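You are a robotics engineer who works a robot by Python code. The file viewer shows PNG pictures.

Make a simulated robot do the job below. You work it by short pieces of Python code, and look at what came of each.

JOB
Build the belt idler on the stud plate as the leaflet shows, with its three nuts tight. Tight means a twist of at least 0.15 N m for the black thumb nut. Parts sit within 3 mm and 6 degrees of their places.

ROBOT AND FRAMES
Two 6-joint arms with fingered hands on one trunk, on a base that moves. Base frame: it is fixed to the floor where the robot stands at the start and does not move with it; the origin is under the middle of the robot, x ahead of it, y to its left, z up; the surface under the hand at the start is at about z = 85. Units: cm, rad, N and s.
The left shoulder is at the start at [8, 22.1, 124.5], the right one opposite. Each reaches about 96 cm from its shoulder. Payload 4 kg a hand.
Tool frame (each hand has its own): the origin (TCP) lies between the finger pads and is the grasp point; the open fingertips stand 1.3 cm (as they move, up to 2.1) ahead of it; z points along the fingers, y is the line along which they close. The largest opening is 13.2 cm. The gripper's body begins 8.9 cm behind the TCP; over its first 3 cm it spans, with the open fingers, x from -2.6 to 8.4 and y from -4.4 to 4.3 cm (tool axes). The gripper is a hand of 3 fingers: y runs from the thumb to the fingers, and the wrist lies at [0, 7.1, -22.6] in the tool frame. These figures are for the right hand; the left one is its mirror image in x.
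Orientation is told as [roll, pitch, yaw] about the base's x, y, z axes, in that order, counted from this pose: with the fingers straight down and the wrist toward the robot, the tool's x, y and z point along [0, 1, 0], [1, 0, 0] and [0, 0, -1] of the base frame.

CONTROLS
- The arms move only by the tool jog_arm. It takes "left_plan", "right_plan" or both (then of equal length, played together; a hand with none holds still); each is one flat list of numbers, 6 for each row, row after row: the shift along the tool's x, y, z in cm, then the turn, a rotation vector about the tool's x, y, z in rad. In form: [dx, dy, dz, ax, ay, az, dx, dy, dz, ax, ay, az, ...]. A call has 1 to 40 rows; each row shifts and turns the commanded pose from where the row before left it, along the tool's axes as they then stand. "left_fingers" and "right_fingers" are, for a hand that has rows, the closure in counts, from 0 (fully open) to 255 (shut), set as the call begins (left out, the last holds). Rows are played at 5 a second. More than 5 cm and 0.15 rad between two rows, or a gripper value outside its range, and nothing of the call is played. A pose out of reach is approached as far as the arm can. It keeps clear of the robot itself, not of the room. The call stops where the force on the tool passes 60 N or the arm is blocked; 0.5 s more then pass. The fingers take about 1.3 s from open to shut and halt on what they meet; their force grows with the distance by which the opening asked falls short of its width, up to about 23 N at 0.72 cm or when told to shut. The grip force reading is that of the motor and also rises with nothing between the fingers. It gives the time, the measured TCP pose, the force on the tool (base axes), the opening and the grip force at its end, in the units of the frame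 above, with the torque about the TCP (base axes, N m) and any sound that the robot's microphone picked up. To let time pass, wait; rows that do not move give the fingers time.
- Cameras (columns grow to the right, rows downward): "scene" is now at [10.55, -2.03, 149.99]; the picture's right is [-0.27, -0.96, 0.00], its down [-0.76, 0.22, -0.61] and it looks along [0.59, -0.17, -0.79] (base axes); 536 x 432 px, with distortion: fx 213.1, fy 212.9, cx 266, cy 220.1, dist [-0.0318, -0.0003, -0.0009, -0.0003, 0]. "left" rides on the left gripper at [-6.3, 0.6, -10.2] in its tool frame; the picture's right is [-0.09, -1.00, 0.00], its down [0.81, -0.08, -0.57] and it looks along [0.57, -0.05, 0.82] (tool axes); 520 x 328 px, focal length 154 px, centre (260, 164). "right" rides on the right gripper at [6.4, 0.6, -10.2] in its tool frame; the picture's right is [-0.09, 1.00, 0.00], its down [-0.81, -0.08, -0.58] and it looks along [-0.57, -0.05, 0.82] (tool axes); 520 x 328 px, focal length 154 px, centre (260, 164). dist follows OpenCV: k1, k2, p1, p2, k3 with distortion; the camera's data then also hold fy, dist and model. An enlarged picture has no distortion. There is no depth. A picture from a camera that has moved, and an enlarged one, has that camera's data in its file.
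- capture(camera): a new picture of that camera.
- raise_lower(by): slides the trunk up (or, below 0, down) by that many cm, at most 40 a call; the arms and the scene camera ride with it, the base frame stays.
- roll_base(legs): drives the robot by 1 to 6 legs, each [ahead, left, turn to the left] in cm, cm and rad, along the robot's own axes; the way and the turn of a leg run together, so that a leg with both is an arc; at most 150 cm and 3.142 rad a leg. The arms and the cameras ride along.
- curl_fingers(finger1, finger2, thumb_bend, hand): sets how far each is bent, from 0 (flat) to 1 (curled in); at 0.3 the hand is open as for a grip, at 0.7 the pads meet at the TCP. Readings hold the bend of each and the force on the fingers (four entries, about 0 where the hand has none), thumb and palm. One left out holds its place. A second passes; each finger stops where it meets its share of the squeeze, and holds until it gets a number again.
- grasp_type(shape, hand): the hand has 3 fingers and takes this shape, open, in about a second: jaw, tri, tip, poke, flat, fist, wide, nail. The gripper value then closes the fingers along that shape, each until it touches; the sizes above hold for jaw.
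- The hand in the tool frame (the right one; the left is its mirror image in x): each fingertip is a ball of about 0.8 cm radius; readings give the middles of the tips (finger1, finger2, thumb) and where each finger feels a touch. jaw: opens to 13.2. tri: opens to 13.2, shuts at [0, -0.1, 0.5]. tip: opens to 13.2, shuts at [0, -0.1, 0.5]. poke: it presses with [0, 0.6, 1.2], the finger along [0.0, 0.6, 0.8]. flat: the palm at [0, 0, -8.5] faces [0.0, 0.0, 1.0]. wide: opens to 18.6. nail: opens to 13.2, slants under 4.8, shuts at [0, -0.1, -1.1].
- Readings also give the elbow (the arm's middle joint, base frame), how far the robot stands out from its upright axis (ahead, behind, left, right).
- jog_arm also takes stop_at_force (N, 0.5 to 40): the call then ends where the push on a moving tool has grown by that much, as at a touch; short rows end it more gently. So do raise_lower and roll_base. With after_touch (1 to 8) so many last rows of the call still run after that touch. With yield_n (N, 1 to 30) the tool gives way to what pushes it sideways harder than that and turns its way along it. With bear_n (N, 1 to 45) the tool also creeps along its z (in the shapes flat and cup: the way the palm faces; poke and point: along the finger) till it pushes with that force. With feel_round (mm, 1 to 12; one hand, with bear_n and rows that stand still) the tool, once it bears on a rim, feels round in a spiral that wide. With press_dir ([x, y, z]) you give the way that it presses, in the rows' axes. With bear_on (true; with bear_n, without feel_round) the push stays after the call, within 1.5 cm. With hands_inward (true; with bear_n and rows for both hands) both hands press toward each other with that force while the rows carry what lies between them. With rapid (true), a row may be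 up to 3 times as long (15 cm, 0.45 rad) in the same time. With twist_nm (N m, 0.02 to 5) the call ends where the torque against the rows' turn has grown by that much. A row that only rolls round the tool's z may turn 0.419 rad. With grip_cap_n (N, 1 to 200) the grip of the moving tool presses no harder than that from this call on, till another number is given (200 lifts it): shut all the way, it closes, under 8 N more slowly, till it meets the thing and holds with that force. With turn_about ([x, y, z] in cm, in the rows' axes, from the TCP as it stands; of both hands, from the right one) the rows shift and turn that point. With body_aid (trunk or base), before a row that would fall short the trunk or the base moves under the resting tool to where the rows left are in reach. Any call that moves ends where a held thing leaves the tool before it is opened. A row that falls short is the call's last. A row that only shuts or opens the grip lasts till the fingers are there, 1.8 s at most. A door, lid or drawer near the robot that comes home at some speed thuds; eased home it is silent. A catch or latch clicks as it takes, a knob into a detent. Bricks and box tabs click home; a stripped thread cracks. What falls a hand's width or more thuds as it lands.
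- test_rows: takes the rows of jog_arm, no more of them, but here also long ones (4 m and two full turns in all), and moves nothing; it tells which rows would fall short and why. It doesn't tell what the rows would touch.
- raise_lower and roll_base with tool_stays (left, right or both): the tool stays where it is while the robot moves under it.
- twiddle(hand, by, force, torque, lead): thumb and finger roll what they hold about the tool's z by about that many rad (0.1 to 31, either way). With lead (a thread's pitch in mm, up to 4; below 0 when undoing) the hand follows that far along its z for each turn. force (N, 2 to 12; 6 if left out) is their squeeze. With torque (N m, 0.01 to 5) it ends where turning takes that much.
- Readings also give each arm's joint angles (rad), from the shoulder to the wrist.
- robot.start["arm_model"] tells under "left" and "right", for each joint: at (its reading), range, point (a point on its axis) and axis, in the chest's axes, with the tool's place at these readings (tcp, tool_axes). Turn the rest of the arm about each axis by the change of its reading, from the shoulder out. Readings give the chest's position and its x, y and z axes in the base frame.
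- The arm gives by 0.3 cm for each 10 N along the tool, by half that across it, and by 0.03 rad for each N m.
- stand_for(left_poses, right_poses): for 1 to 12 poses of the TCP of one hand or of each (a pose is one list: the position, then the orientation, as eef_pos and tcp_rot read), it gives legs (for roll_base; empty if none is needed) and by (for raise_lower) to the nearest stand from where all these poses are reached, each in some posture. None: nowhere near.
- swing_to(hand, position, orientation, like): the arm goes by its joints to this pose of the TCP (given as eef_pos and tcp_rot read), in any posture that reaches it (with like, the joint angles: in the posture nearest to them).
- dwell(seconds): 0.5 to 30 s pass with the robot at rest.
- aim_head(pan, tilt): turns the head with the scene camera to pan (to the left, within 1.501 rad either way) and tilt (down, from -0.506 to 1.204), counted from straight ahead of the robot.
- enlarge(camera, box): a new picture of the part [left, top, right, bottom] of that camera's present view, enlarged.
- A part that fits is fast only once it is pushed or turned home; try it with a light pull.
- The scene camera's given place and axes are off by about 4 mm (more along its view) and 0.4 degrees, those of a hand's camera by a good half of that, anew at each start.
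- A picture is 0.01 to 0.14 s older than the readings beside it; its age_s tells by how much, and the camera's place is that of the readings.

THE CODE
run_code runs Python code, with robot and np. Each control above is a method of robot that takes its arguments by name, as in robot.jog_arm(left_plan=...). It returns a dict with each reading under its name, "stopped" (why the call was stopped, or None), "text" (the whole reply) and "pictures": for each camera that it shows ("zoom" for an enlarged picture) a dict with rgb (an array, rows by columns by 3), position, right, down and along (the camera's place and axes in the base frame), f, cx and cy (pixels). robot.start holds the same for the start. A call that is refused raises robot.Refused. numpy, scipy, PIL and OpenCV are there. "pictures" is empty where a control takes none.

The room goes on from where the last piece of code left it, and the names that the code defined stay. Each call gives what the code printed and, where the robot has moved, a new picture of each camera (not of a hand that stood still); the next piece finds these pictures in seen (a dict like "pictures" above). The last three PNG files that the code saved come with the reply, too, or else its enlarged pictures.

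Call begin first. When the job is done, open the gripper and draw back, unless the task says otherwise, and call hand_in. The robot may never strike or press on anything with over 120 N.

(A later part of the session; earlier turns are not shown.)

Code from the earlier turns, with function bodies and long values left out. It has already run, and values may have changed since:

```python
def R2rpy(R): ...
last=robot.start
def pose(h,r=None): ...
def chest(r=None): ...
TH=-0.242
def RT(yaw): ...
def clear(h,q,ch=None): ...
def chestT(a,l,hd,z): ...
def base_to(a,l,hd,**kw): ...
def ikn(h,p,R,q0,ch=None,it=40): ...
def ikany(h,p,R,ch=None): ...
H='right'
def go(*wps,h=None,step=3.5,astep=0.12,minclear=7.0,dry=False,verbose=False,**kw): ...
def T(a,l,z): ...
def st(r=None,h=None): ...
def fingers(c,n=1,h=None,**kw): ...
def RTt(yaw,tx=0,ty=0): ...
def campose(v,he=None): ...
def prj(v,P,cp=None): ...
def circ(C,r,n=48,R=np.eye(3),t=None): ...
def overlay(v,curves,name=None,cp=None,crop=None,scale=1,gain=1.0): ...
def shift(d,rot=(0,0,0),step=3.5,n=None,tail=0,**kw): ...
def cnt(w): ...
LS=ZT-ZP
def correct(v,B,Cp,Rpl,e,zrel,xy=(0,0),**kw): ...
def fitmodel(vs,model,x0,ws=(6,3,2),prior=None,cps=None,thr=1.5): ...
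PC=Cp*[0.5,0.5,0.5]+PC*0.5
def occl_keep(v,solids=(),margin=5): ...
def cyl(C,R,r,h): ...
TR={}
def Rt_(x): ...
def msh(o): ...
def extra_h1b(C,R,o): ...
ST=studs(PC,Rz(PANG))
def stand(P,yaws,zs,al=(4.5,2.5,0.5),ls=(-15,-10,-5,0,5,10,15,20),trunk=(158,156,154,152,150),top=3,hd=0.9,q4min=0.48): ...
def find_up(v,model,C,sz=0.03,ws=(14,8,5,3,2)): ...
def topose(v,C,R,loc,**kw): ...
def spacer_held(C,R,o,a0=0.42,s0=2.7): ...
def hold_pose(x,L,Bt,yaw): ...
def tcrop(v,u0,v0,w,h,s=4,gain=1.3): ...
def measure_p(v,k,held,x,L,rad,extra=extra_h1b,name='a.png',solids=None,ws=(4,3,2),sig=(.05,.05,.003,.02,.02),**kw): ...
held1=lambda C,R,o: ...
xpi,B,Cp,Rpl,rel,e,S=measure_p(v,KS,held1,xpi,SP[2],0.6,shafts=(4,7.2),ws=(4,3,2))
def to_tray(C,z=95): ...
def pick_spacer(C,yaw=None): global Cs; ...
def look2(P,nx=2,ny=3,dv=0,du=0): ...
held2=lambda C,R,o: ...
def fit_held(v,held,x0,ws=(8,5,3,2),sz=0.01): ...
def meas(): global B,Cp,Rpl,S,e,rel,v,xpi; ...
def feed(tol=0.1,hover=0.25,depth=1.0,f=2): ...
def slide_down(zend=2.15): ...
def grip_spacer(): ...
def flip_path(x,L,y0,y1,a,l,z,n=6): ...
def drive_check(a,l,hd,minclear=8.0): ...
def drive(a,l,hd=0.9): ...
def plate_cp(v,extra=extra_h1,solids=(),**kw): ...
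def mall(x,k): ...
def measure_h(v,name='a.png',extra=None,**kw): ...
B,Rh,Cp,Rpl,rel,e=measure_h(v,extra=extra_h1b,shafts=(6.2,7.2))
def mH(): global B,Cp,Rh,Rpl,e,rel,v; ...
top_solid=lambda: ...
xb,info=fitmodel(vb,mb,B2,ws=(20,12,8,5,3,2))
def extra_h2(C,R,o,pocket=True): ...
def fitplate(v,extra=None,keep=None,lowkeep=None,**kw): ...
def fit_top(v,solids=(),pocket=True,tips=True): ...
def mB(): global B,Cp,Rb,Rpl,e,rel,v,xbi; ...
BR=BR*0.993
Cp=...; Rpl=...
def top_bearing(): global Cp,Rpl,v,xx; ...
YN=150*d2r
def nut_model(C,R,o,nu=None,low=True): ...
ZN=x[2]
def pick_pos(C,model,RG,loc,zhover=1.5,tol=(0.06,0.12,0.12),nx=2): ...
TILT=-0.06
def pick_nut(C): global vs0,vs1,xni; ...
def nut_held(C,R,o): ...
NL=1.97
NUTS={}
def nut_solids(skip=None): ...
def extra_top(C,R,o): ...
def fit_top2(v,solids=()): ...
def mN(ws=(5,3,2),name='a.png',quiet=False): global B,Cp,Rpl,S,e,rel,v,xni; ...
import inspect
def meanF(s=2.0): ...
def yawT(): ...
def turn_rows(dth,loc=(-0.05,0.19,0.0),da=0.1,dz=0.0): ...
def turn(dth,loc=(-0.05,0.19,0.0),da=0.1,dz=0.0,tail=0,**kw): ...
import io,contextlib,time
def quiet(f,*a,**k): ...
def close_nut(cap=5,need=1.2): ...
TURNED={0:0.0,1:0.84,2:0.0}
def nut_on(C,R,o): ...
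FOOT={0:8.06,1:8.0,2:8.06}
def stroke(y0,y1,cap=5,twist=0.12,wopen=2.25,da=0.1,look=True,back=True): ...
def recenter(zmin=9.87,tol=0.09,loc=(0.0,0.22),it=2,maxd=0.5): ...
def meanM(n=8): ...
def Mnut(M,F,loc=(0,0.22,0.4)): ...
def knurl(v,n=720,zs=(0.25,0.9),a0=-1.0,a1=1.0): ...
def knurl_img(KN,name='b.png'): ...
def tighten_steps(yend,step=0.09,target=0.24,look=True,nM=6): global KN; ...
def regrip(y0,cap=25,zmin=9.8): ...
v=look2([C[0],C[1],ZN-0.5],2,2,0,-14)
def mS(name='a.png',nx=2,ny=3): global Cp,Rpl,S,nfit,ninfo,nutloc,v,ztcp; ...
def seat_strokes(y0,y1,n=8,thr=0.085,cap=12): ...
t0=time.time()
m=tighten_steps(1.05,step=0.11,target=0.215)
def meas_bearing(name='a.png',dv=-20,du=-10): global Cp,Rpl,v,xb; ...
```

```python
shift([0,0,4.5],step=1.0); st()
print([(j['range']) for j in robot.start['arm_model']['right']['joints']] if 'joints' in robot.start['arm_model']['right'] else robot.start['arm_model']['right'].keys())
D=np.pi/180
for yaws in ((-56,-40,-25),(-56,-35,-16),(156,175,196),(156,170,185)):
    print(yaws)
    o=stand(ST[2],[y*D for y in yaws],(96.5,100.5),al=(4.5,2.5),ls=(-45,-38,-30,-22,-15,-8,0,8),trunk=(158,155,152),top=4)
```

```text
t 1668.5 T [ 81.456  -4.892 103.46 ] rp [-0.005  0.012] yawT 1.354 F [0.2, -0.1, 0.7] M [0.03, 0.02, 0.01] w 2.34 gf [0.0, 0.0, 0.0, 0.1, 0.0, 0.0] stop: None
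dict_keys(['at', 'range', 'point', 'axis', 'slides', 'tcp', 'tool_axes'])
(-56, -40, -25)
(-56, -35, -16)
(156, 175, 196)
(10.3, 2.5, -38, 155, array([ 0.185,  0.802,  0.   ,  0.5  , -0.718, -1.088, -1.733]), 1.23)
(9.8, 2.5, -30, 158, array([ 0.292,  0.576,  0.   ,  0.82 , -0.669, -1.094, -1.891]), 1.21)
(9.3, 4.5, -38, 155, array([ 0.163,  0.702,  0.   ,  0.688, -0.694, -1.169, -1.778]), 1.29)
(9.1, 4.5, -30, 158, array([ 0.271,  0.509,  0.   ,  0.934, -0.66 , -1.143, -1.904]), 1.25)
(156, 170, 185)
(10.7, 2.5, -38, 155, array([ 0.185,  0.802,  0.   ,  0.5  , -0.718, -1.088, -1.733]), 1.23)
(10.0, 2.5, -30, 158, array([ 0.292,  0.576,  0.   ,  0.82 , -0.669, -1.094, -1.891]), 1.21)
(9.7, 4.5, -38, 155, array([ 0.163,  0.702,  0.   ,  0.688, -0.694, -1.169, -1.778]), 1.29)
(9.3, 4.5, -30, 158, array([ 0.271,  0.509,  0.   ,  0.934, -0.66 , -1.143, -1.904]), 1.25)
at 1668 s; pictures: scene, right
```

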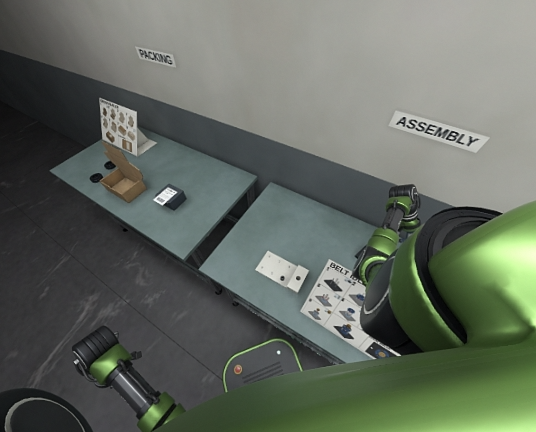

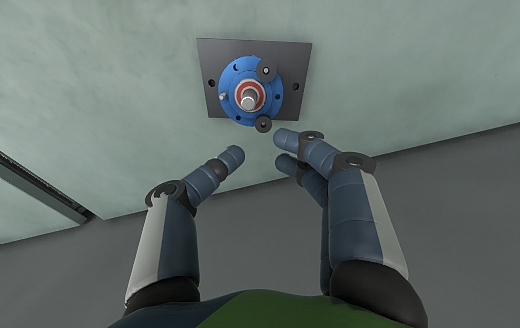

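```python
print(np.array(robot.start['arm_model']['right']['range']))
ch=chestT(2.5,-30,0.9,157.7); q=None
for y in (156,170,185,196,203):
    for z in (96.5,104):
        P=np.array([ST[2][0],ST[2][1],z])
        if q is None: q=ikany(H,P,RT(y*D),ch)
        q,ok=ikn(H,P,RT(y*D),q,ch); print(y,z,ok,q,{k:round(float(c),1) for k,c in clear(H,q,ch).items()})
go((T(79,6,104),RT(1.6)),verbose=True)
drive(2.5,20); st()
C=TR['n3']
go((T(70,36,102),RT(2.0)),(T(55,41,97),RT(YN)),([C[0],C[1],93],RTt(YN,TILT)),verbose=True)
fingers(cnt(3.4),grip_cap_n=5); st()
v=look2([C[0],C[1],ZN-0.5],2,2,0,-14); Cs=find_up(v,nut_model,np.array([C[0],C[1],ZN-0.08])); print(Cs,C)
overlay(v,nut_model(Cs,np.eye(3),campose(v)[0]),'a.png',gain=1.5);
```

```text
[[-1.867  1.867]
 [-1.152  2.164]
 [ 0.     0.   ]
 [ 0.035  2.566]
 [-2.862  2.862]
 [-2.007  2.007]
 [-3.002  3.002]]
156 96.5 True [ 0.292  0.572  0.     0.835 -0.665 -1.103 -1.899] {'up': 18.9, 'fore': 11.2, 'hand': 19.7, 'fing': 25.1, 'cam': 22.8}
156 104 True [ 0.292  0.53   0.     1.127 -0.608 -1.304 -2.057] {'up': 18.5, 'fore': 13.2, 'hand': 23.1, 'fing': 24.6, 'cam': 22.5}
170 96.5 True [ 0.311  0.517  0.     0.929 -0.564 -0.982 -2.171] {'up': 18.3, 'fore': 10.4, 'hand': 19.3, 'fing': 25.1, 'cam': 24.3}
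170 104 True [ 0.311  0.487  0.     1.198 -0.5   -1.189 -2.308] {'up': 18.1, 'fore': 12.6, 'hand': 22.8, 'fing': 24.6, 'cam': 24.0}
185 96.5 True [ 0.338  0.476  0.     0.995 -0.395 -0.871 -2.505] {'up': 17.9, 'fore': 9.8, 'hand': 19.3, 'fing': 25.1, 'cam': 24.8}
185 104 True [ 0.338  0.453  0.     1.251 -0.338 -1.089 -2.606] {'up': 17.9, 'fore': 12.2, 'hand': 22.8, 'fing': 24.6, 'cam': 25.1}
196 96.5 True [ 0.362  0.459  0.     1.024 -0.229 -0.815 -2.783] {'up': 17.8, 'fore': 9.6, 'hand': 19.6, 'fing': 25.1, 'cam': 24.8}
196 104 True [ 0.362  0.438  0.     1.275 -0.193 -1.041 -2.844] {'up': 17.8, 'fore': 12.0, 'hand': 23.0, 'fing': 24.6, 'cam': 25.1}
203 96.5 True [ 0.378  0.453  0.     1.033 -0.11  -0.796 -2.972] {'up': 17.7, 'fore': 9.5, 'hand': 19.9, 'fing': 25.1, 'cam': 24.8}
203 104 True [ 0.378  0.434  0.     1.282 -0.092 -1.025 -3.001] {'up': 17.8, 'fore': 11.9, 'hand': 23.2, 'fing': 24.6, 'cam': 25.1}
check True {'up': 15.9, 'fore': 11.7, 'hand': 25.5, 'fing': 25.3, 'cam': 19.2} q [ 0.734  0.405  0.     1.33  -0.711 -1.782 -1.574]
drive clearance {'up': 16.3, 'fore': 11.7, 'hand': 23.1, 'fing': 22.9, 'cam': 16.9}
base [ 1.586 19.612] 0.895 None
base [ 2.86  19.875] 0.89 None
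t 1673.5 T [ 77.342  13.652 104.16 ] rp [-0.001 -0.003] yawT 1.600 F [0.4, -0.7, 0.2] M [0.02, -0.03, -0.03] w 2.34 gf [0.1, 0.1, 0.0, 0.0, 0.0, 0.0] stop: None
check True {'up': 17.8, 'fore': 11.7, 'hand': 13.7, 'fing': 13.6, 'cam': 9.3} q [ 0.019 -0.319  0.     1.855 -0.635 -1.442 -1.687]
t 1678.9 T [46.21  29.864 92.73 ] rp [-0.003 -0.057] yawT 2.618 F [-0.3, -0.4, 0.3] M [0.01, -0.01, -0.02] w 3.41 gf [0.1, 0.0, 0.0, 0.0, 0.0, 0.1] stop: None
found [46.656 29.554 87.799] {'med': 0.22, 'inl': 0.98, 'n': 133} in tool [ 0.136 -0.721  4.762]
[52.379 17.512 87.799] [52.22  17.669 87.752]
at 1679 s; pictures: scene, right, left, a.png
```

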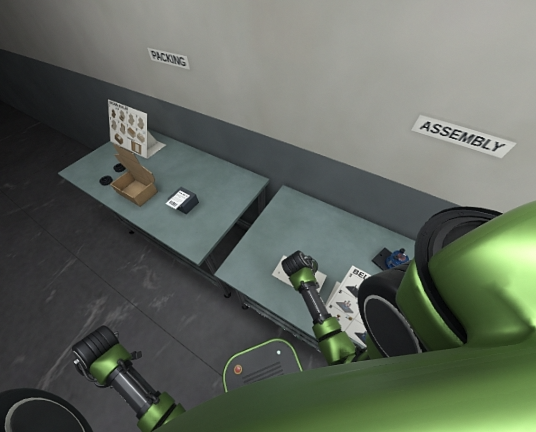

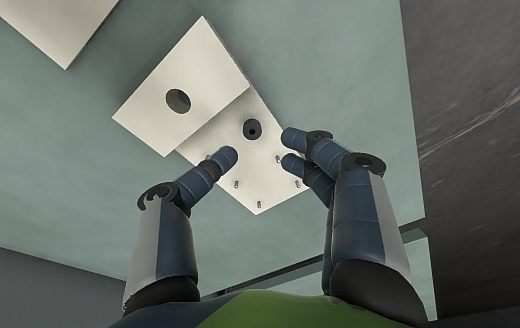

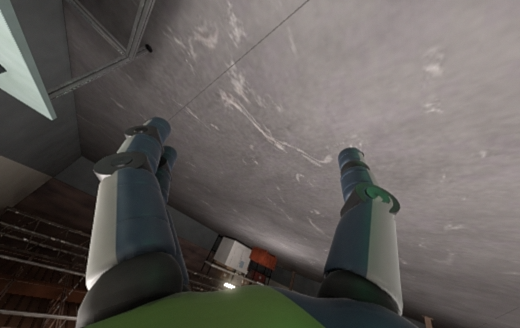

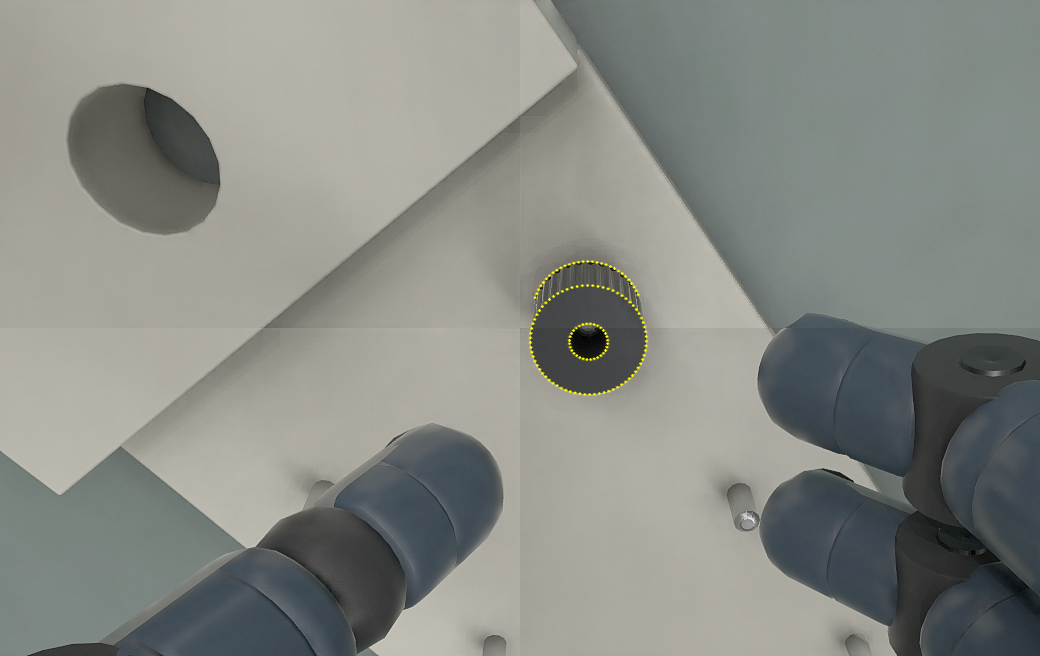

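```python
pick_nut(Cs); print(xni)
```

```text
found [46.66  29.56  87.783] {'med': 0.24, 'inl': 0.99, 'n': 132} in tool [ 0.128 -0.723  4.778]
found [46.551 29.625 87.887] {'med': 0.23, 'inl': 0.99, 'n': 126} in tool [0.025 0.413 1.837]
found [46.59  29.594 87.846] {'med': 0.24, 'inl': 1.0, 'n': 125} in tool [ 0.004  0.343 -0.034]
1.08 [2.6, 2.8, 0.0, 0.0, 5.2, 0.0] [[1.17, 1.4, 0.47], [-1.29, 1.45, 0.6], [0.06, -1.38, 0.35]] [[0.75, 0.94, 0.53], [-0.68, 0.85, 0.51], [-0.02, -0.69, 0.42]]
held [ 0.032 -0.308  0.031  0.071  0.005] {'med': 0.26, 'inl': 0.94, 'n': 128}
t 1691.1 T [46.885 29.464 90.88 ] rp [-0.002 -0.058] yawT 2.621 F [0.4, 0.0, -0.3] M [-0.01, -0.03, -0.02] w 1.08 gf [2.5, 3.0, 0.1, 0.0, 5.3, 0.0] stop: None
held [ 0.026 -0.307  0.014  0.078  0.01 ] {'med': 0.25, 'inl': 0.95, 'n': 132}
[ 0.026 -0.307  0.014  0.078  0.01 ]
at 1692 s; pictures: scene, right, b.png
```

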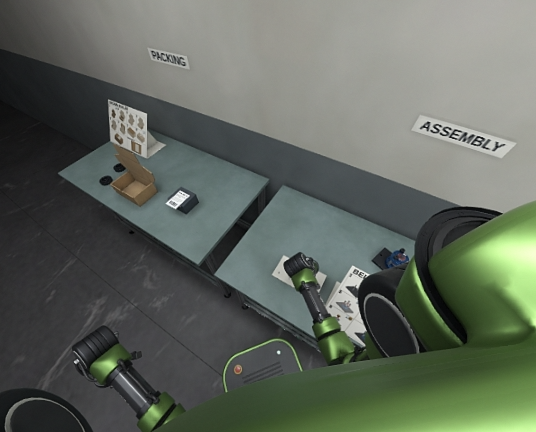

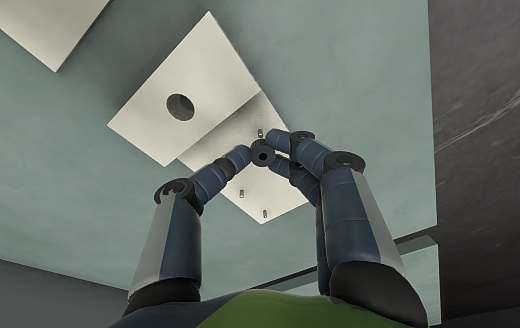

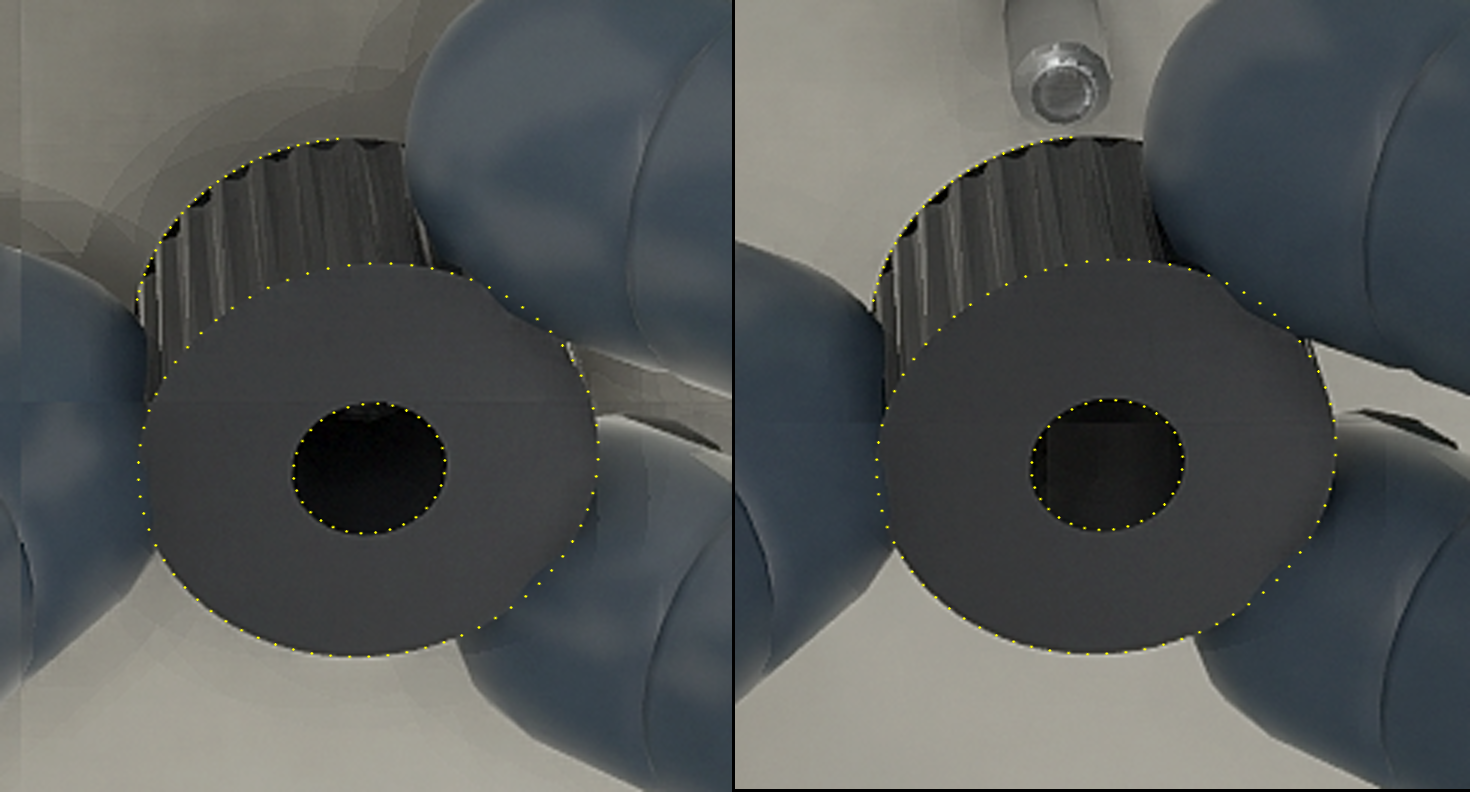

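```python
shift([0,0,4],step=0.8)
go((T(55,41,98),RTt(YN,TILT)),(T(68,46,103),RTt(165*D,TILT)),(T(77.6,46,105),RTt(175*D,TILT)),verbose=True,step=2.5); st()
KS=2
drive_check(2.5,-30,0.9)
base_to(1.5,-5,0.9); st()
```

```text
check True {'up': 22.2, 'fore': 20.9, 'hand': 15.4, 'fing': 15.3, 'cam': 10.6} q [ 0.273  0.576  0.     1.093 -0.432 -1.192 -2.368]
t 1697.2 T [ 77.377  45.808 104.92 ] rp [-0.005 -0.06 ] yawT 3.050 F [1.1, -0.6, -0.4] M [0.03, 0.01, 0.01] w 1.11 gf [2.2, 2.4, 0.0, 0.1, 3.9, 0.0] stop: None
drive clearance {'up': 18.7, 'fore': 14.0, 'hand': 22.9, 'fing': 23.3, 'cam': 23.4}
base [ 1.165 -4.553] 0.908 None
t 1700.2 T [ 75.596  21.77  105.04 ] rp [-0.002 -0.058] yawT 3.059 F [-0.5, -0.3, -0.3] M [-0.01, 0.01, -0.02] w 1.1 gf [2.2, 2.4, 0.0, 0.0, 4.0, 0.0] stop: None
at 1700 s; pictures: scene, right, left
```

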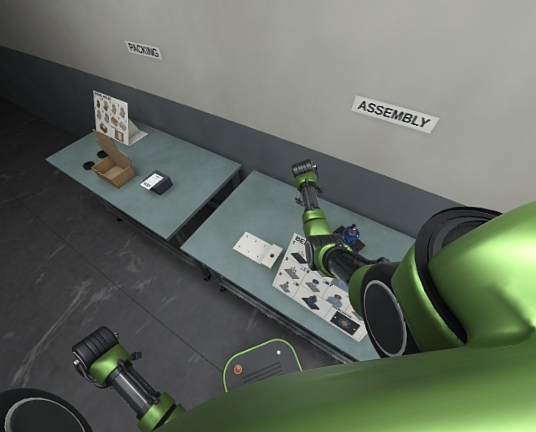

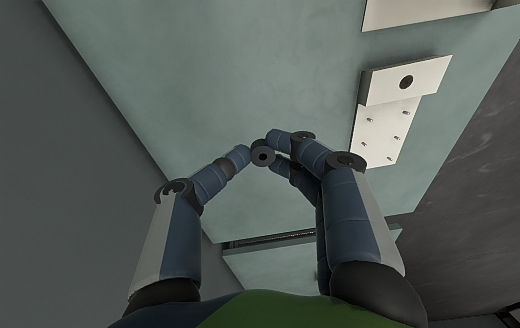

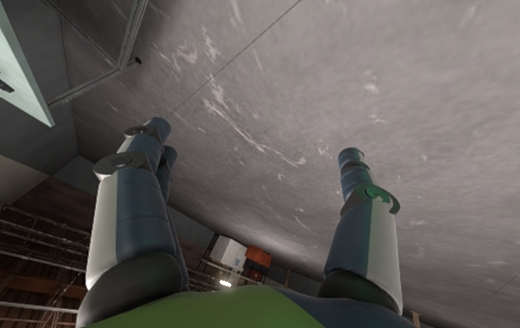

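```python
drive(2.5,-30); st(); print(chest()[0])
Y0=188*D
P1,R1=hold_pose(xni,NL,ST[2]*[1,1,0]+[0,0,PC[2]+LS+6.5],Y0); P2,R2=hold_pose(xni,NL,ST[2]*[1,1,0]+[0,0,PC[2]+LS+3.5],Y0)
go((P1,R1),(P2,R2),verbose=True,step=1.5,stop_at_force=4); st(); mN()
```

```text
drive clearance {'up': 18.8, 'fore': 14.1, 'hand': 21.6, 'fing': 21.9, 'cam': 21.7}
base [  1.419 -29.283] 0.904 None
base [  2.459 -30.118] 0.903 None
t 1704.1 T [ 76.863  -3.894 105.13 ] rp [-0.001 -0.058] yawT 3.058 F [-0.3, -0.3, -0.7] M [-0.02, -0.03, -0.02] w 1.11 gf [2.6, 2.9, 0.1, 0.1, 4.5, 0.1] stop: None
[ -4.77 -29.52 157.67]
check True {'up': 17.9, 'fore': 12.2, 'hand': 23.3, 'fing': 24.5, 'cam': 25.3} q [ 0.363  0.512  0.     1.091 -0.273 -1.042 -2.673]
t 1708.0 T [ 77.969  -7.875 101.03 ] rp [ 0.011 -0.078] yawT -3.005 F [-0.6, 0.6, -0.1] M [0.02, -0.03, 0.02] w 1.11 gf [2.5, 3.4, 0.0, 0.0, 4.7, 0.0] stop: None
hand [ 0.036 -0.309  0.031  0.066  0.017] {'med': 0.24, 'inl': 0.95, 'n': 128} plate [-0.02   0.015  0.158 -0.    -0.001 -0.001] {'med': 0.45, 'inl': 0.77, 'n': 260}
nut foot from stud axis [-0.128  0.049 12.284] tilt [-0.015 -0.     0.   ]
at 1709 s; pictures: scene, right, left, a.png
```

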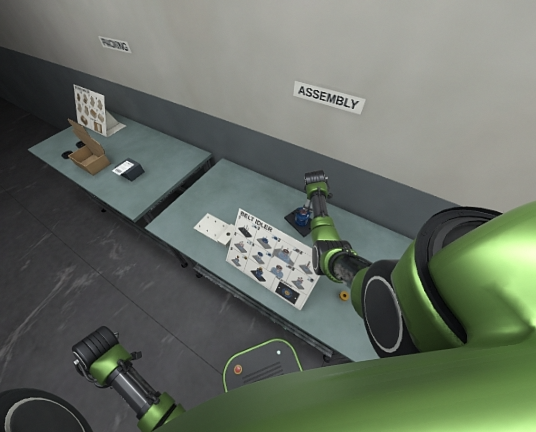

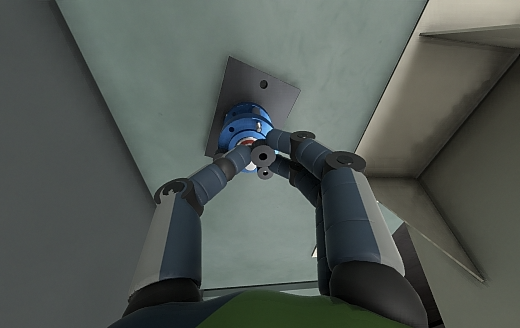

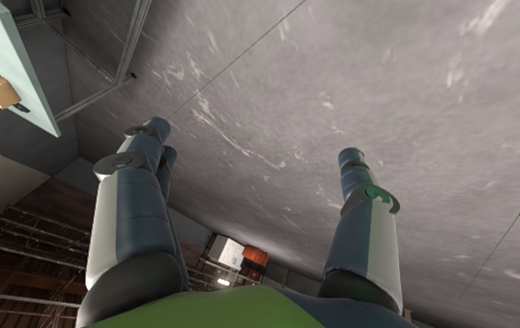

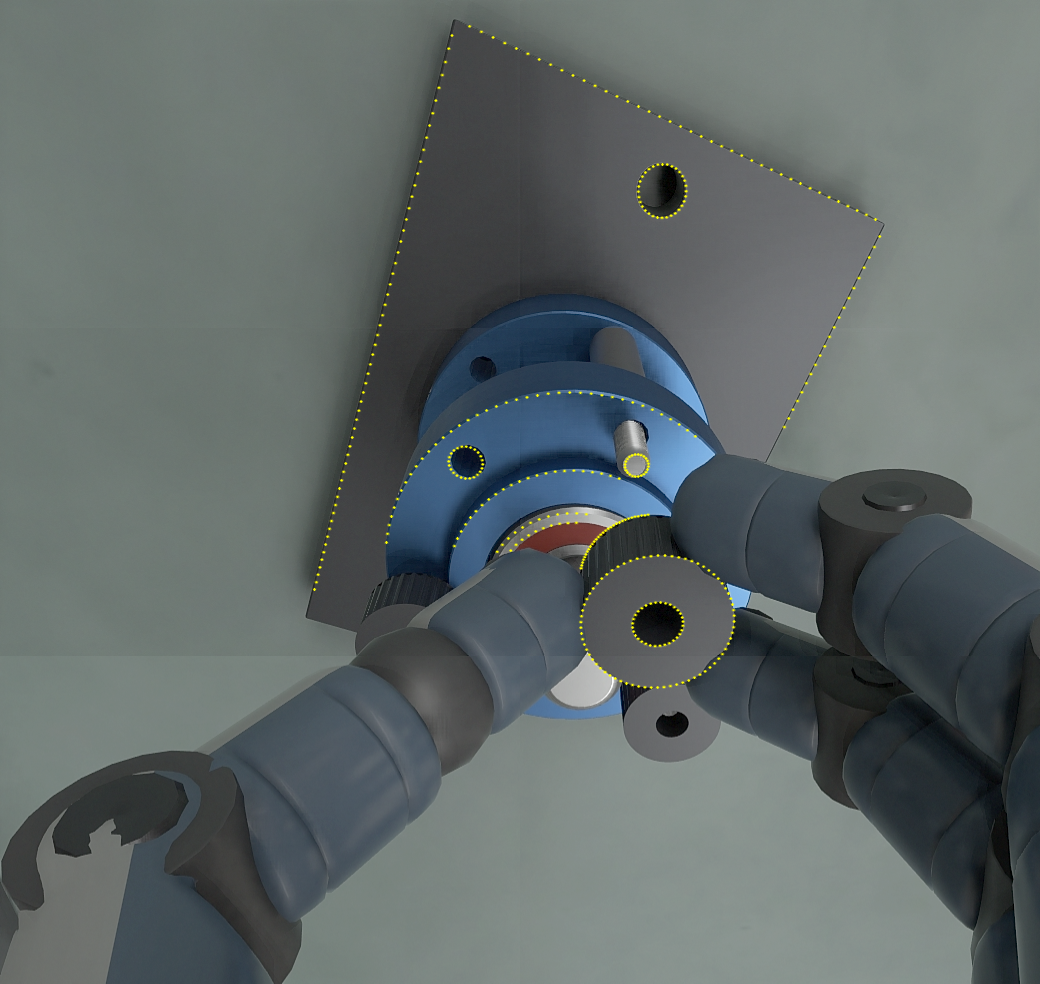

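```python
def yawT(): 
    e=R2rpy(pose(H)[1]); return (e[2]-TH+np.pi/2)%(2*np.pi)-np.pi/2
correct(v,B,Cp,Rpl,e,LS+1.0,xy=S[:2],step=0.5,stop_at_force=3); mN(quiet=True,name=None)
correct(v,B,Cp,Rpl,e*0.5,LS+0.25,xy=S[:2]+rel[:2]*0.3,step=0.25,stop_at_force=3); mN(name=None)
for k in range(3):
    if np.abs(rel[:2]).max()<0.07 and np.abs(e).max()<0.025: break
    correct(v,B,Cp,Rpl,e*0.8,LS+0.2,xy=S[:2]+rel[:2]*0.25,step=0.25,tail=1); mN(name=None)
mN(); st()
```

```text
nut foot from stud axis [ 0.118 -0.002 10.189] tilt [-0.003  0.002  0.   ]
hand [ 0.023 -0.28   0.045  0.051  0.006] {'med': 0.22, 'inl': 0.93, 'n': 127} plate [-0.026  0.06   0.075 -0.    -0.001 -0.004] {'med': 0.42, 'inl': 0.83, 'n': 203}
nut foot from stud axis [-0.045 -0.051  9.477] tilt [-0.013 -0.016  0.   ]
hand [ 0.029 -0.281  0.056  0.049  0.004] {'med': 0.24, 'inl': 0.93, 'n': 127} plate [-0.021  0.061  0.08  -0.    -0.001 -0.003] {'med': 0.4, 'inl': 0.86, 'n': 205}
nut foot from stud axis [-0.038 -0.044  9.493] tilt [-0.014 -0.018  0.   ]
t 1712.8 T [77.821 -7.942 98.15 ] rp [ 0.013 -0.068] yawT -3.006 F [0.2, 0.0, 0.5] M [0.0, -0.01, -0.02] w 1.14 gf [2.8, 3.4, 0.0, 0.0, 5.2, 0.0] stop: None
at 1713 s; pictures: scene, right, a.png
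```

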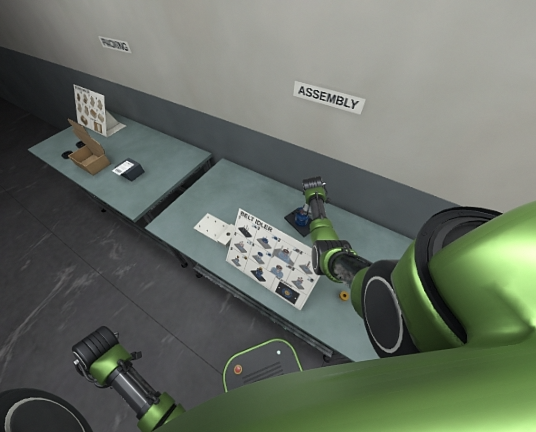

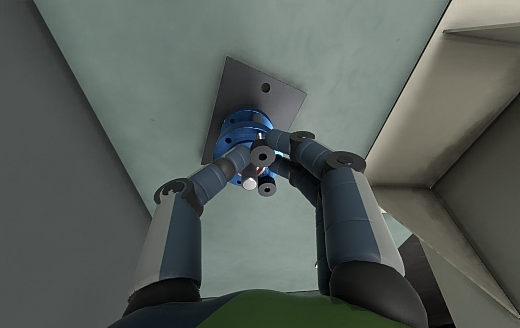

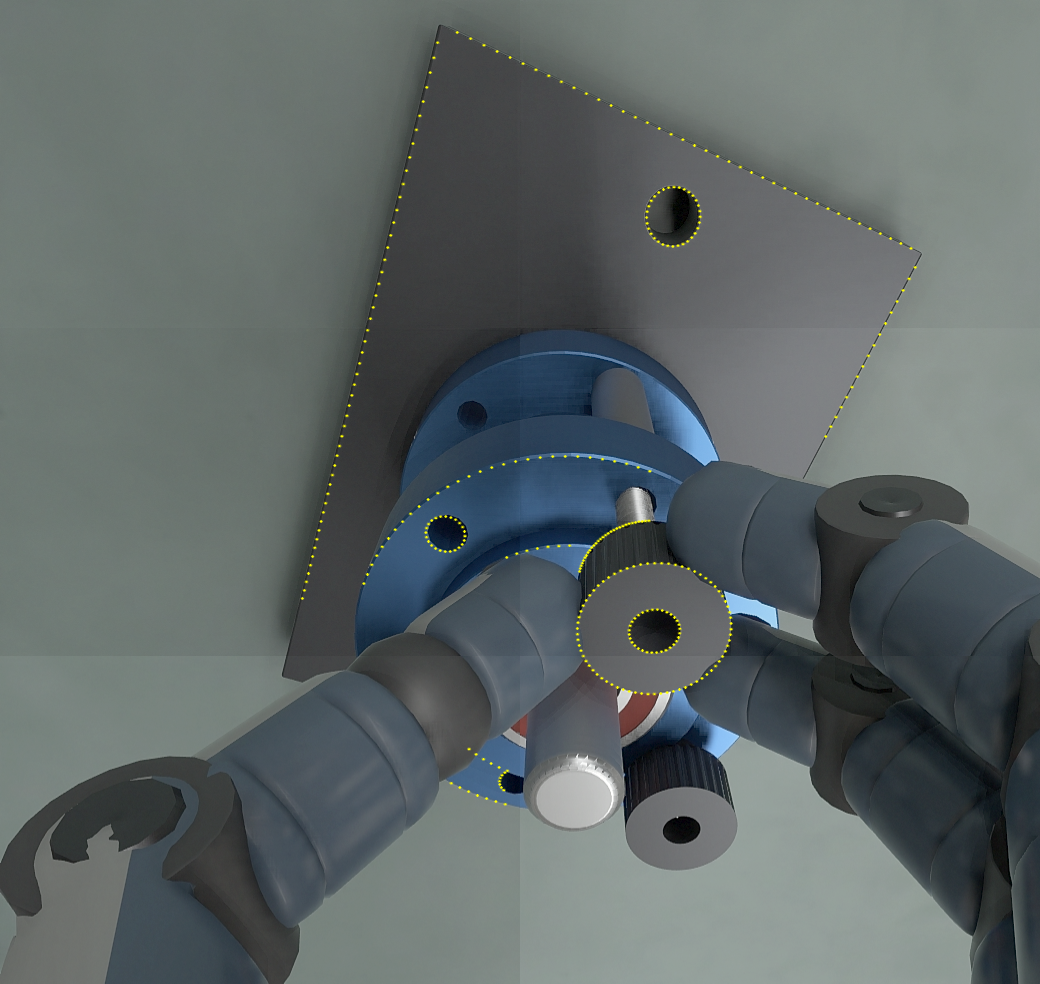

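```python
correct(v,B,Cp,Rpl,e*0.5,LS+0.12,xy=S[:2]+rel[:2]*0.3,step=0.1,stop_at_force=2); mN(name=None)
if np.abs(rel[:2]).max()<0.1:
    correct(v,B,Cp,Rpl,e*0,LS-1.1,xy=S[:2]+rel[:2]*0.3,step=0.06,stop_at_force=2); st()
mN(); print(meanF(1.5))
```

```text
hand [ 0.026 -0.281  0.05   0.051  0.004] {'med': 0.24, 'inl': 0.96, 'n': 127} plate [-0.035  0.001  0.022 -0.    -0.001 -0.003] {'med': 0.42, 'inl': 0.88, 'n': 188}
nut foot from stud axis [ 0.002 -0.024  9.244] tilt [-0.007 -0.01   0.   ]
STOPPED stopped in row 15 (right hand): the force on the tool changed by as much as was asked; the commanded pose now lies on the row's line, as far along as the tool got
t 1717.7 T [77.898 -8.17  96.94 ] rp [ 0.01  -0.059] yawT -3.004 F [2.4, -0.7, -0.4] M [0.01, -0.01, 0.02] w 0.77 gf [1.1, 1.4, 0.0, 0.0, 3.9, 0.0] stop: stopped in row 15 (right hand): the force on the tool changed by as much as was asked; the commanded pose now lies on the row's line, as far along as the tool got
hand [-0.012 -0.221 -0.045  0.06   0.019] {'med': 0.26, 'inl': 0.95, 'n': 106} plate [ 0.065  0.042  0.12   0.    -0.    -0.   ] {'med': 0.29, 'inl': 0.87, 'n': 160}
nut foot from stud axis [ 0.011 -0.002  8.024] tilt [-0.006  0.007  0.   ]
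(array([ 2.46,  0.42, -0.29]), array([-0.02, -0.05,  0.  ]))
at 1720 s; pictures: scene, right, a.png
```

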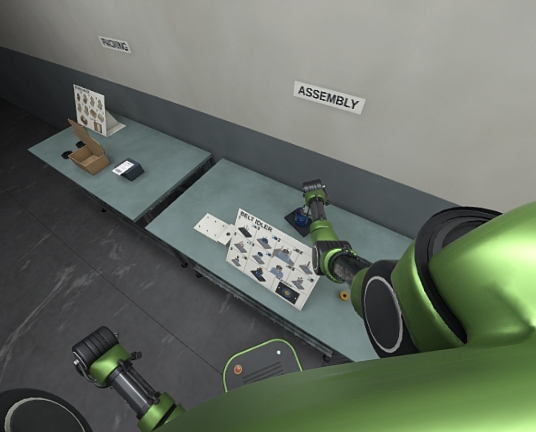

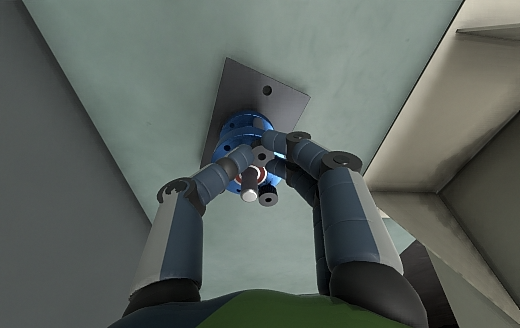

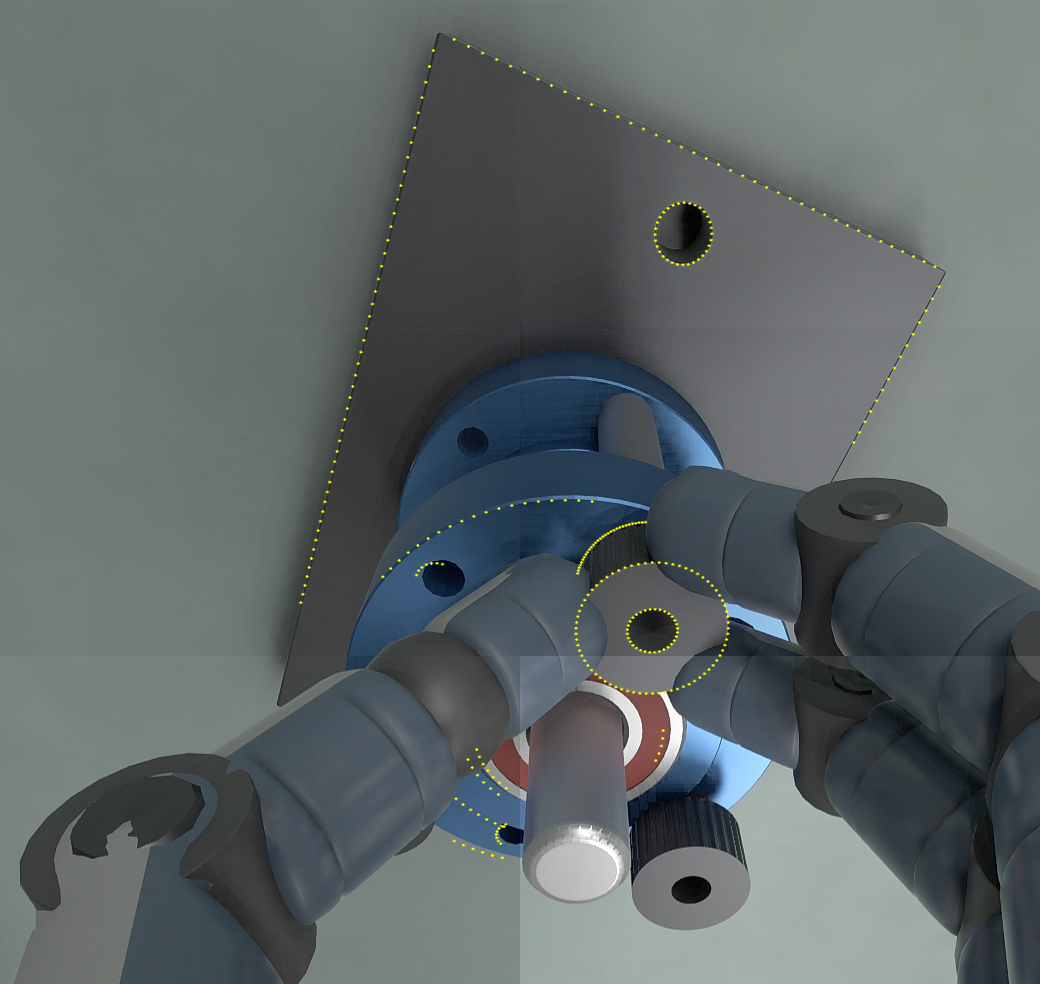

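```python
shift([0.03,0,0],n=1,tail=2)
z0=pose(H)[0][2]
for k in range(3):
    r=shift([0,0,-0.07],n=1,tail=3)
    print(round(pose(H)[0][2]-z0,3),r['right_mean force'],r['right_moment'],r['right_finger forces'])
    if r['right_mean force'][2]>1.0: break
FOOT[2]=8.03; mS(name=None)
assert r['right_mean force'][2]>0.6
ya=yawT(); lc=nutloc+[0,0,0.5]
for k in range(2):
    r=turn(-0.27,loc=lc,da=0.06,tail=3); print(yawT(),r['right_mean force'],r['right_moment'],r['right_finger forces'])
    if np.linalg.norm(r['right_mean force'])>6: break
TURNED[2]+=ya-yawT()
fingers(cnt(2.25)); turn(175*D-yawT(),loc=nutloc,da=0.1,stop_at_force=3)
print(recenter()); st()
for y in (188,193,198):
    r=turn(y*D-yawT(),loc=(0,0.22,0),da=0.06,stop_at_force=2.5); print(y,r['right_finger forces'],r['right_joint angles'])
    if r['stopped'] or max(r['right_finger forces'])>0.6: break
mS()
```

```text
-0.02 [1.82, -0.69, -0.57] [0.02, 0.02, -0.01] [1.2, 1.3, 0.0, 0.0, 3.9, 0.1]
-0.02 [2.48, -0.13, -0.28] [0.0, 0.0, 0.0] [1.0, 1.4, 0.0, 0.1, 4.0, 0.0]
-0.2 [2.73, -0.12, 1.18] [0.03, 0.0, 0.02] [1.4, 1.7, 0.0, 0.0, 5.7, 0.1]
nut [0.011 0.002 8.001] {'med': 0.27, 'inl': 0.95, 'n': 101} in tool [-0.011  0.247  0.012] ztcp 9.97 plate [ 0.069  0.037  0.126 -0.    -0.    -0.   ] {'med': 0.3, 'inl': 0.9, 'n': 157}
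3.008 [1.75, -0.19, 0.18] [-0.03, -0.01, 0.01] [1.2, 1.5, 0.0, 0.0, 3.2, 0.0]
2.7379999999999995 [1.77, -0.94, 0.52] [-0.03, -0.01, 0.04] [1.4, 2.1, 0.1, 0.0, 4.7, 0.0]
(array([ 0.008, -0.024, -0.029]), np.float64(9.947529388324243))
t 1733.3 T [77.844 -8.287 96.78 ] rp [-0.01  0.  ] yawT 3.056 F [-0.9, -0.4, 0.9] M [0.0, 0.02, 0.0] w 2.25 gf [0.1, 0.0, 0.1, 0.0, 0.1, 0.0] stop: None
188 [0.0, 0.1, 0.0, 0.0, 0.1, 0.0] [0.353, 0.459, 0.0, 1.033, -0.344, -0.86, -2.59]
193 [0.0, 0.0, 0.0, 0.0, 0.0, 0.1] [0.361, 0.452, 0.0, 1.045, -0.271, -0.836, -2.714]
198 [0.0, 0.0, 0.1, 0.0, 0.0, 0.0] [0.374, 0.449, 0.0, 1.052, -0.19, -0.82, -2.843]
nut [0.006 0.065 8.09 ] {'med': 0.26, 'inl': 0.96, 'n': 124} in tool [-0.006  0.29  -0.071] ztcp 9.99 plate [-0.062  0.053  0.09  -0.001 -0.002  0.002] {'med': 0.42, 'inl': 0.82, 'n': 215}
at 1737 s; pictures: scene, right, a.png
```

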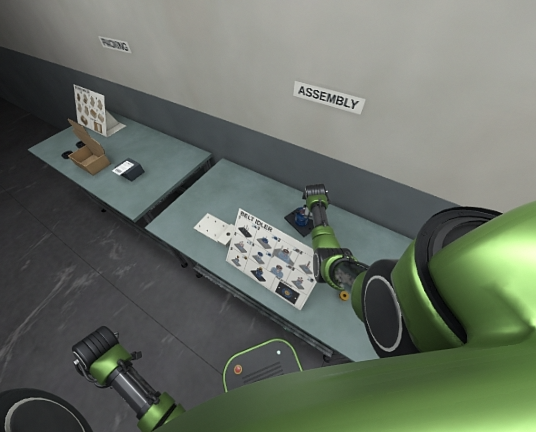

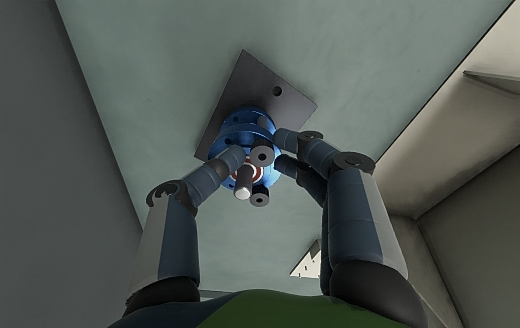

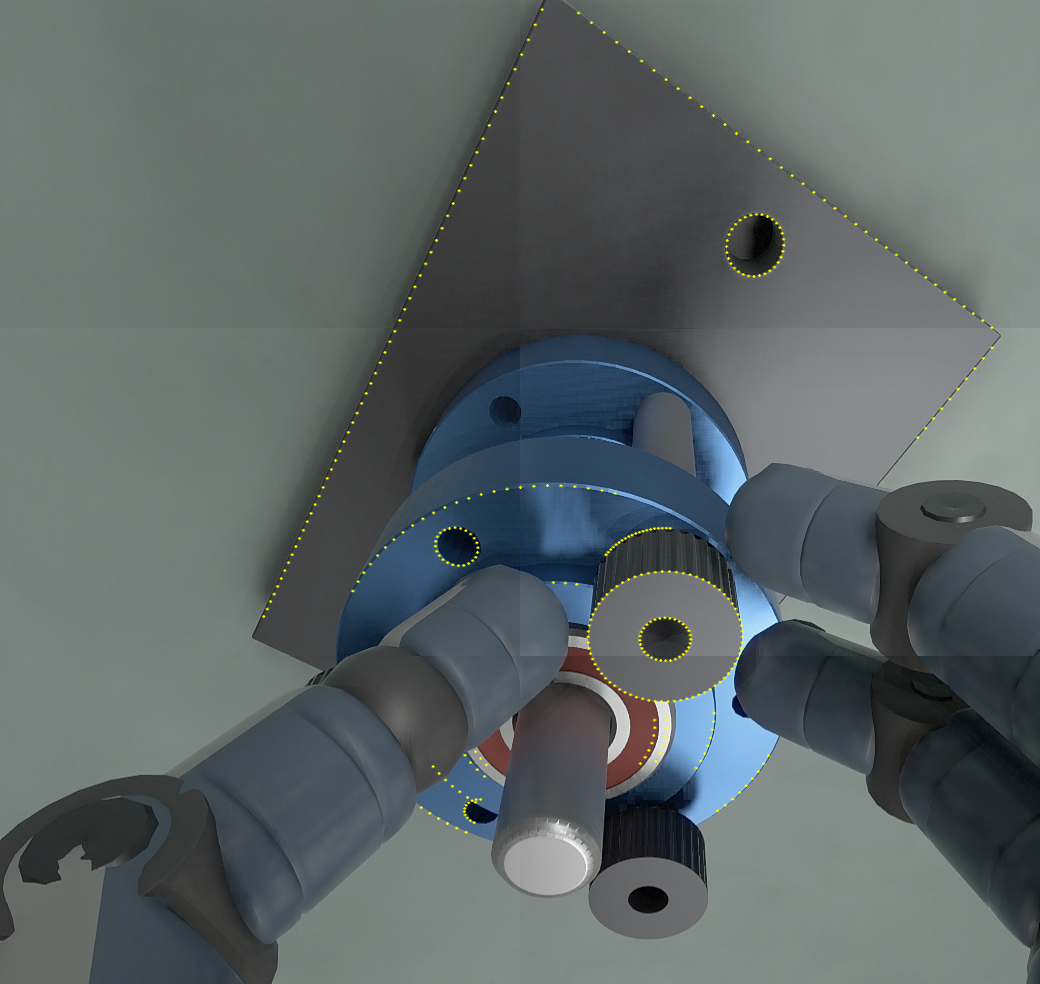

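```python
src=inspect.getsource(mS).replace("top([0,0,nfit[2]])","top(nfit if ninfo['inl']>0.85 else [0,0,FOOT[KS]])")
exec(src)
turn(196*D-yawT(),loc=(0,0.22,0))
t0=time.time()
for k in range(14):
    r=stroke(196*D,155*D)
    if r['stopped']: break
mS(); st(); print(time.time()-t0)
```

```text
foot 8.091 inl 0.98 off [ 0.02 -0.03 -0.08] zt 9.98 plate 0.001 [-0.08 -0.02  0.14] ff [2.2, 1.5, 4.1] turn 0.72 tot 1.26 F [-2.16, -0.37, -0.34] Mz 0.04  []
foot 8.076 inl 0.99 off [ 0.07 -0.11 -0.02] zt 10.03 plate 0.001 [-0.07 -0.01  0.1 ] ff [2.6, 2.3, 5.7] turn 0.71 tot 1.96 F [0.59, -0.2, 0.72] Mz 0.04  []
foot 8.078 inl 0.98 off [0.08 0.01 0.01] zt 10.06 plate -0.000 [ 0.07 -0.04  0.06] ff [2.9, 2.4, 6.2] turn 0.70 tot 2.66 F [1.94, -0.15, 0.19] Mz 0.06  []
foot 8.073 inl 1.00 off [ 0.01 -0.05 -0.05] zt 9.99 plate -0.002 [-0.06  0.08  0.15] ff [1.5, 2.1, 4.1] turn 0.70 tot 3.36 F [-0.54, -0.61, 0.6] Mz -0.01  []
foot 8.042 inl 0.97 off [ 0.07 -0.02 -0.03] zt 9.98 plate -0.001 [-0.09 -0.05  0.14] ff [2.0, 2.2, 3.9] turn 0.70 tot 4.07 F [0.37, -0.02, 0.32] Mz -0.01  []
foot 8.032 inl 0.96 off [0.04 0.03 0.05] zt 10.05 plate 0.000 [-0.12  0.04 -0.04] ff [1.3, 2.4, 4.3] turn 0.71 tot 4.77 F [1.0, -0.99, 0.1] Mz 0.01  []
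foot 8.042 inl 0.97 off [-0.01  0.05  0.04] zt 10.05 plate -0.000 [-0.04 -0.04  0.07] ff [1.6, 2.2, 3.8] turn 0.72 tot 5.49 F [-1.65, -0.6, 0.42] Mz -0.01  []
foot 8.021 inl 0.98 off [ 0.04 -0.05  0.01] zt 10.00 plate 0.001 [0.02 0.07 0.02] ff [1.8, 2.2, 4.6] turn 0.71 tot 6.20 F [0.48, 1.89, 2.1] Mz 0.03  []
foot 8.000 inl 0.97 off [0.   0.04 0.07] zt 10.04 plate -0.001 [-0.02 -0.05 -0.01] ff [2.7, 2.4, 5.0] turn 0.71 tot 6.90 F [-0.57, 0.98, 0.23] Mz 0.04  []
foot 8.006 inl 0.96 off [-0.02  0.07  0.08] zt 10.05 plate -0.001 [ 0.04 -0.05  0.04] ff [2.5, 3.1, 5.1] turn 0.71 tot 7.61 F [-1.29, -1.33, 0.59] Mz 0.03  []
foot 7.977 inl 0.97 off [-0.06 -0.03 -0.06] zt 9.89 plate -0.002 [-0.05 -0.05  0.08] ff [1.4, 1.6, 2.5] turn 0.72 tot 8.33 F [-1.65, -1.04, 0.13] Mz 0.04  []
foot 7.978 inl 0.97 off [-0.01  0.08  0.08] zt 10.03 plate -0.001 [-0.04  0.11  0.06] ff [2.5, 2.2, 3.5] turn 0.72 tot 9.05 F [-1.53, -0.69, 0.56] Mz 0.01  []
foot 7.975 inl 0.95 off [-0.03  0.05 -0.07] zt 9.88 plate -0.001 [-0.02  0.13  0.05] ff [1.7, 1.7, 2.3] turn 0.71 tot 9.76 F [-2.37, -1.15, 0.01] Mz 0.01  []
foot 7.961 inl 0.98 off [-0.04 -0.07 -0.03] zt 9.90 plate -0.001 [-0.04 -0.04  0.09] ff [1.7, 2.2, 4.9] turn 0.71 tot 10.47 F [-0.82, -0.48, 0.8] Mz 0.07  []
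nut [0.006 0.049 7.94 ] {'med': 0.25, 'inl': 0.98, 'n': 123} in tool [-0.026  0.172  0.06 ] ztcp 9.97 plate [-0.052 -0.034 -0.053 -0.001 -0.001  0.   ] {'med': 0.38, 'inl': 0.81, 'n': 199}
t 1855.2 T [77.719 -8.112 96.73 ] rp [0. 0.] yawT -2.870 F [-0.7, -0.3, 0.4] M [-0.01, -0.01, -0.01] w 2.34 gf [0.0, 0.0, 0.0, 0.0, 0.0, 0.1] stop: None
553.9201235771179
at 1855 s; pictures: scene, a.png
```

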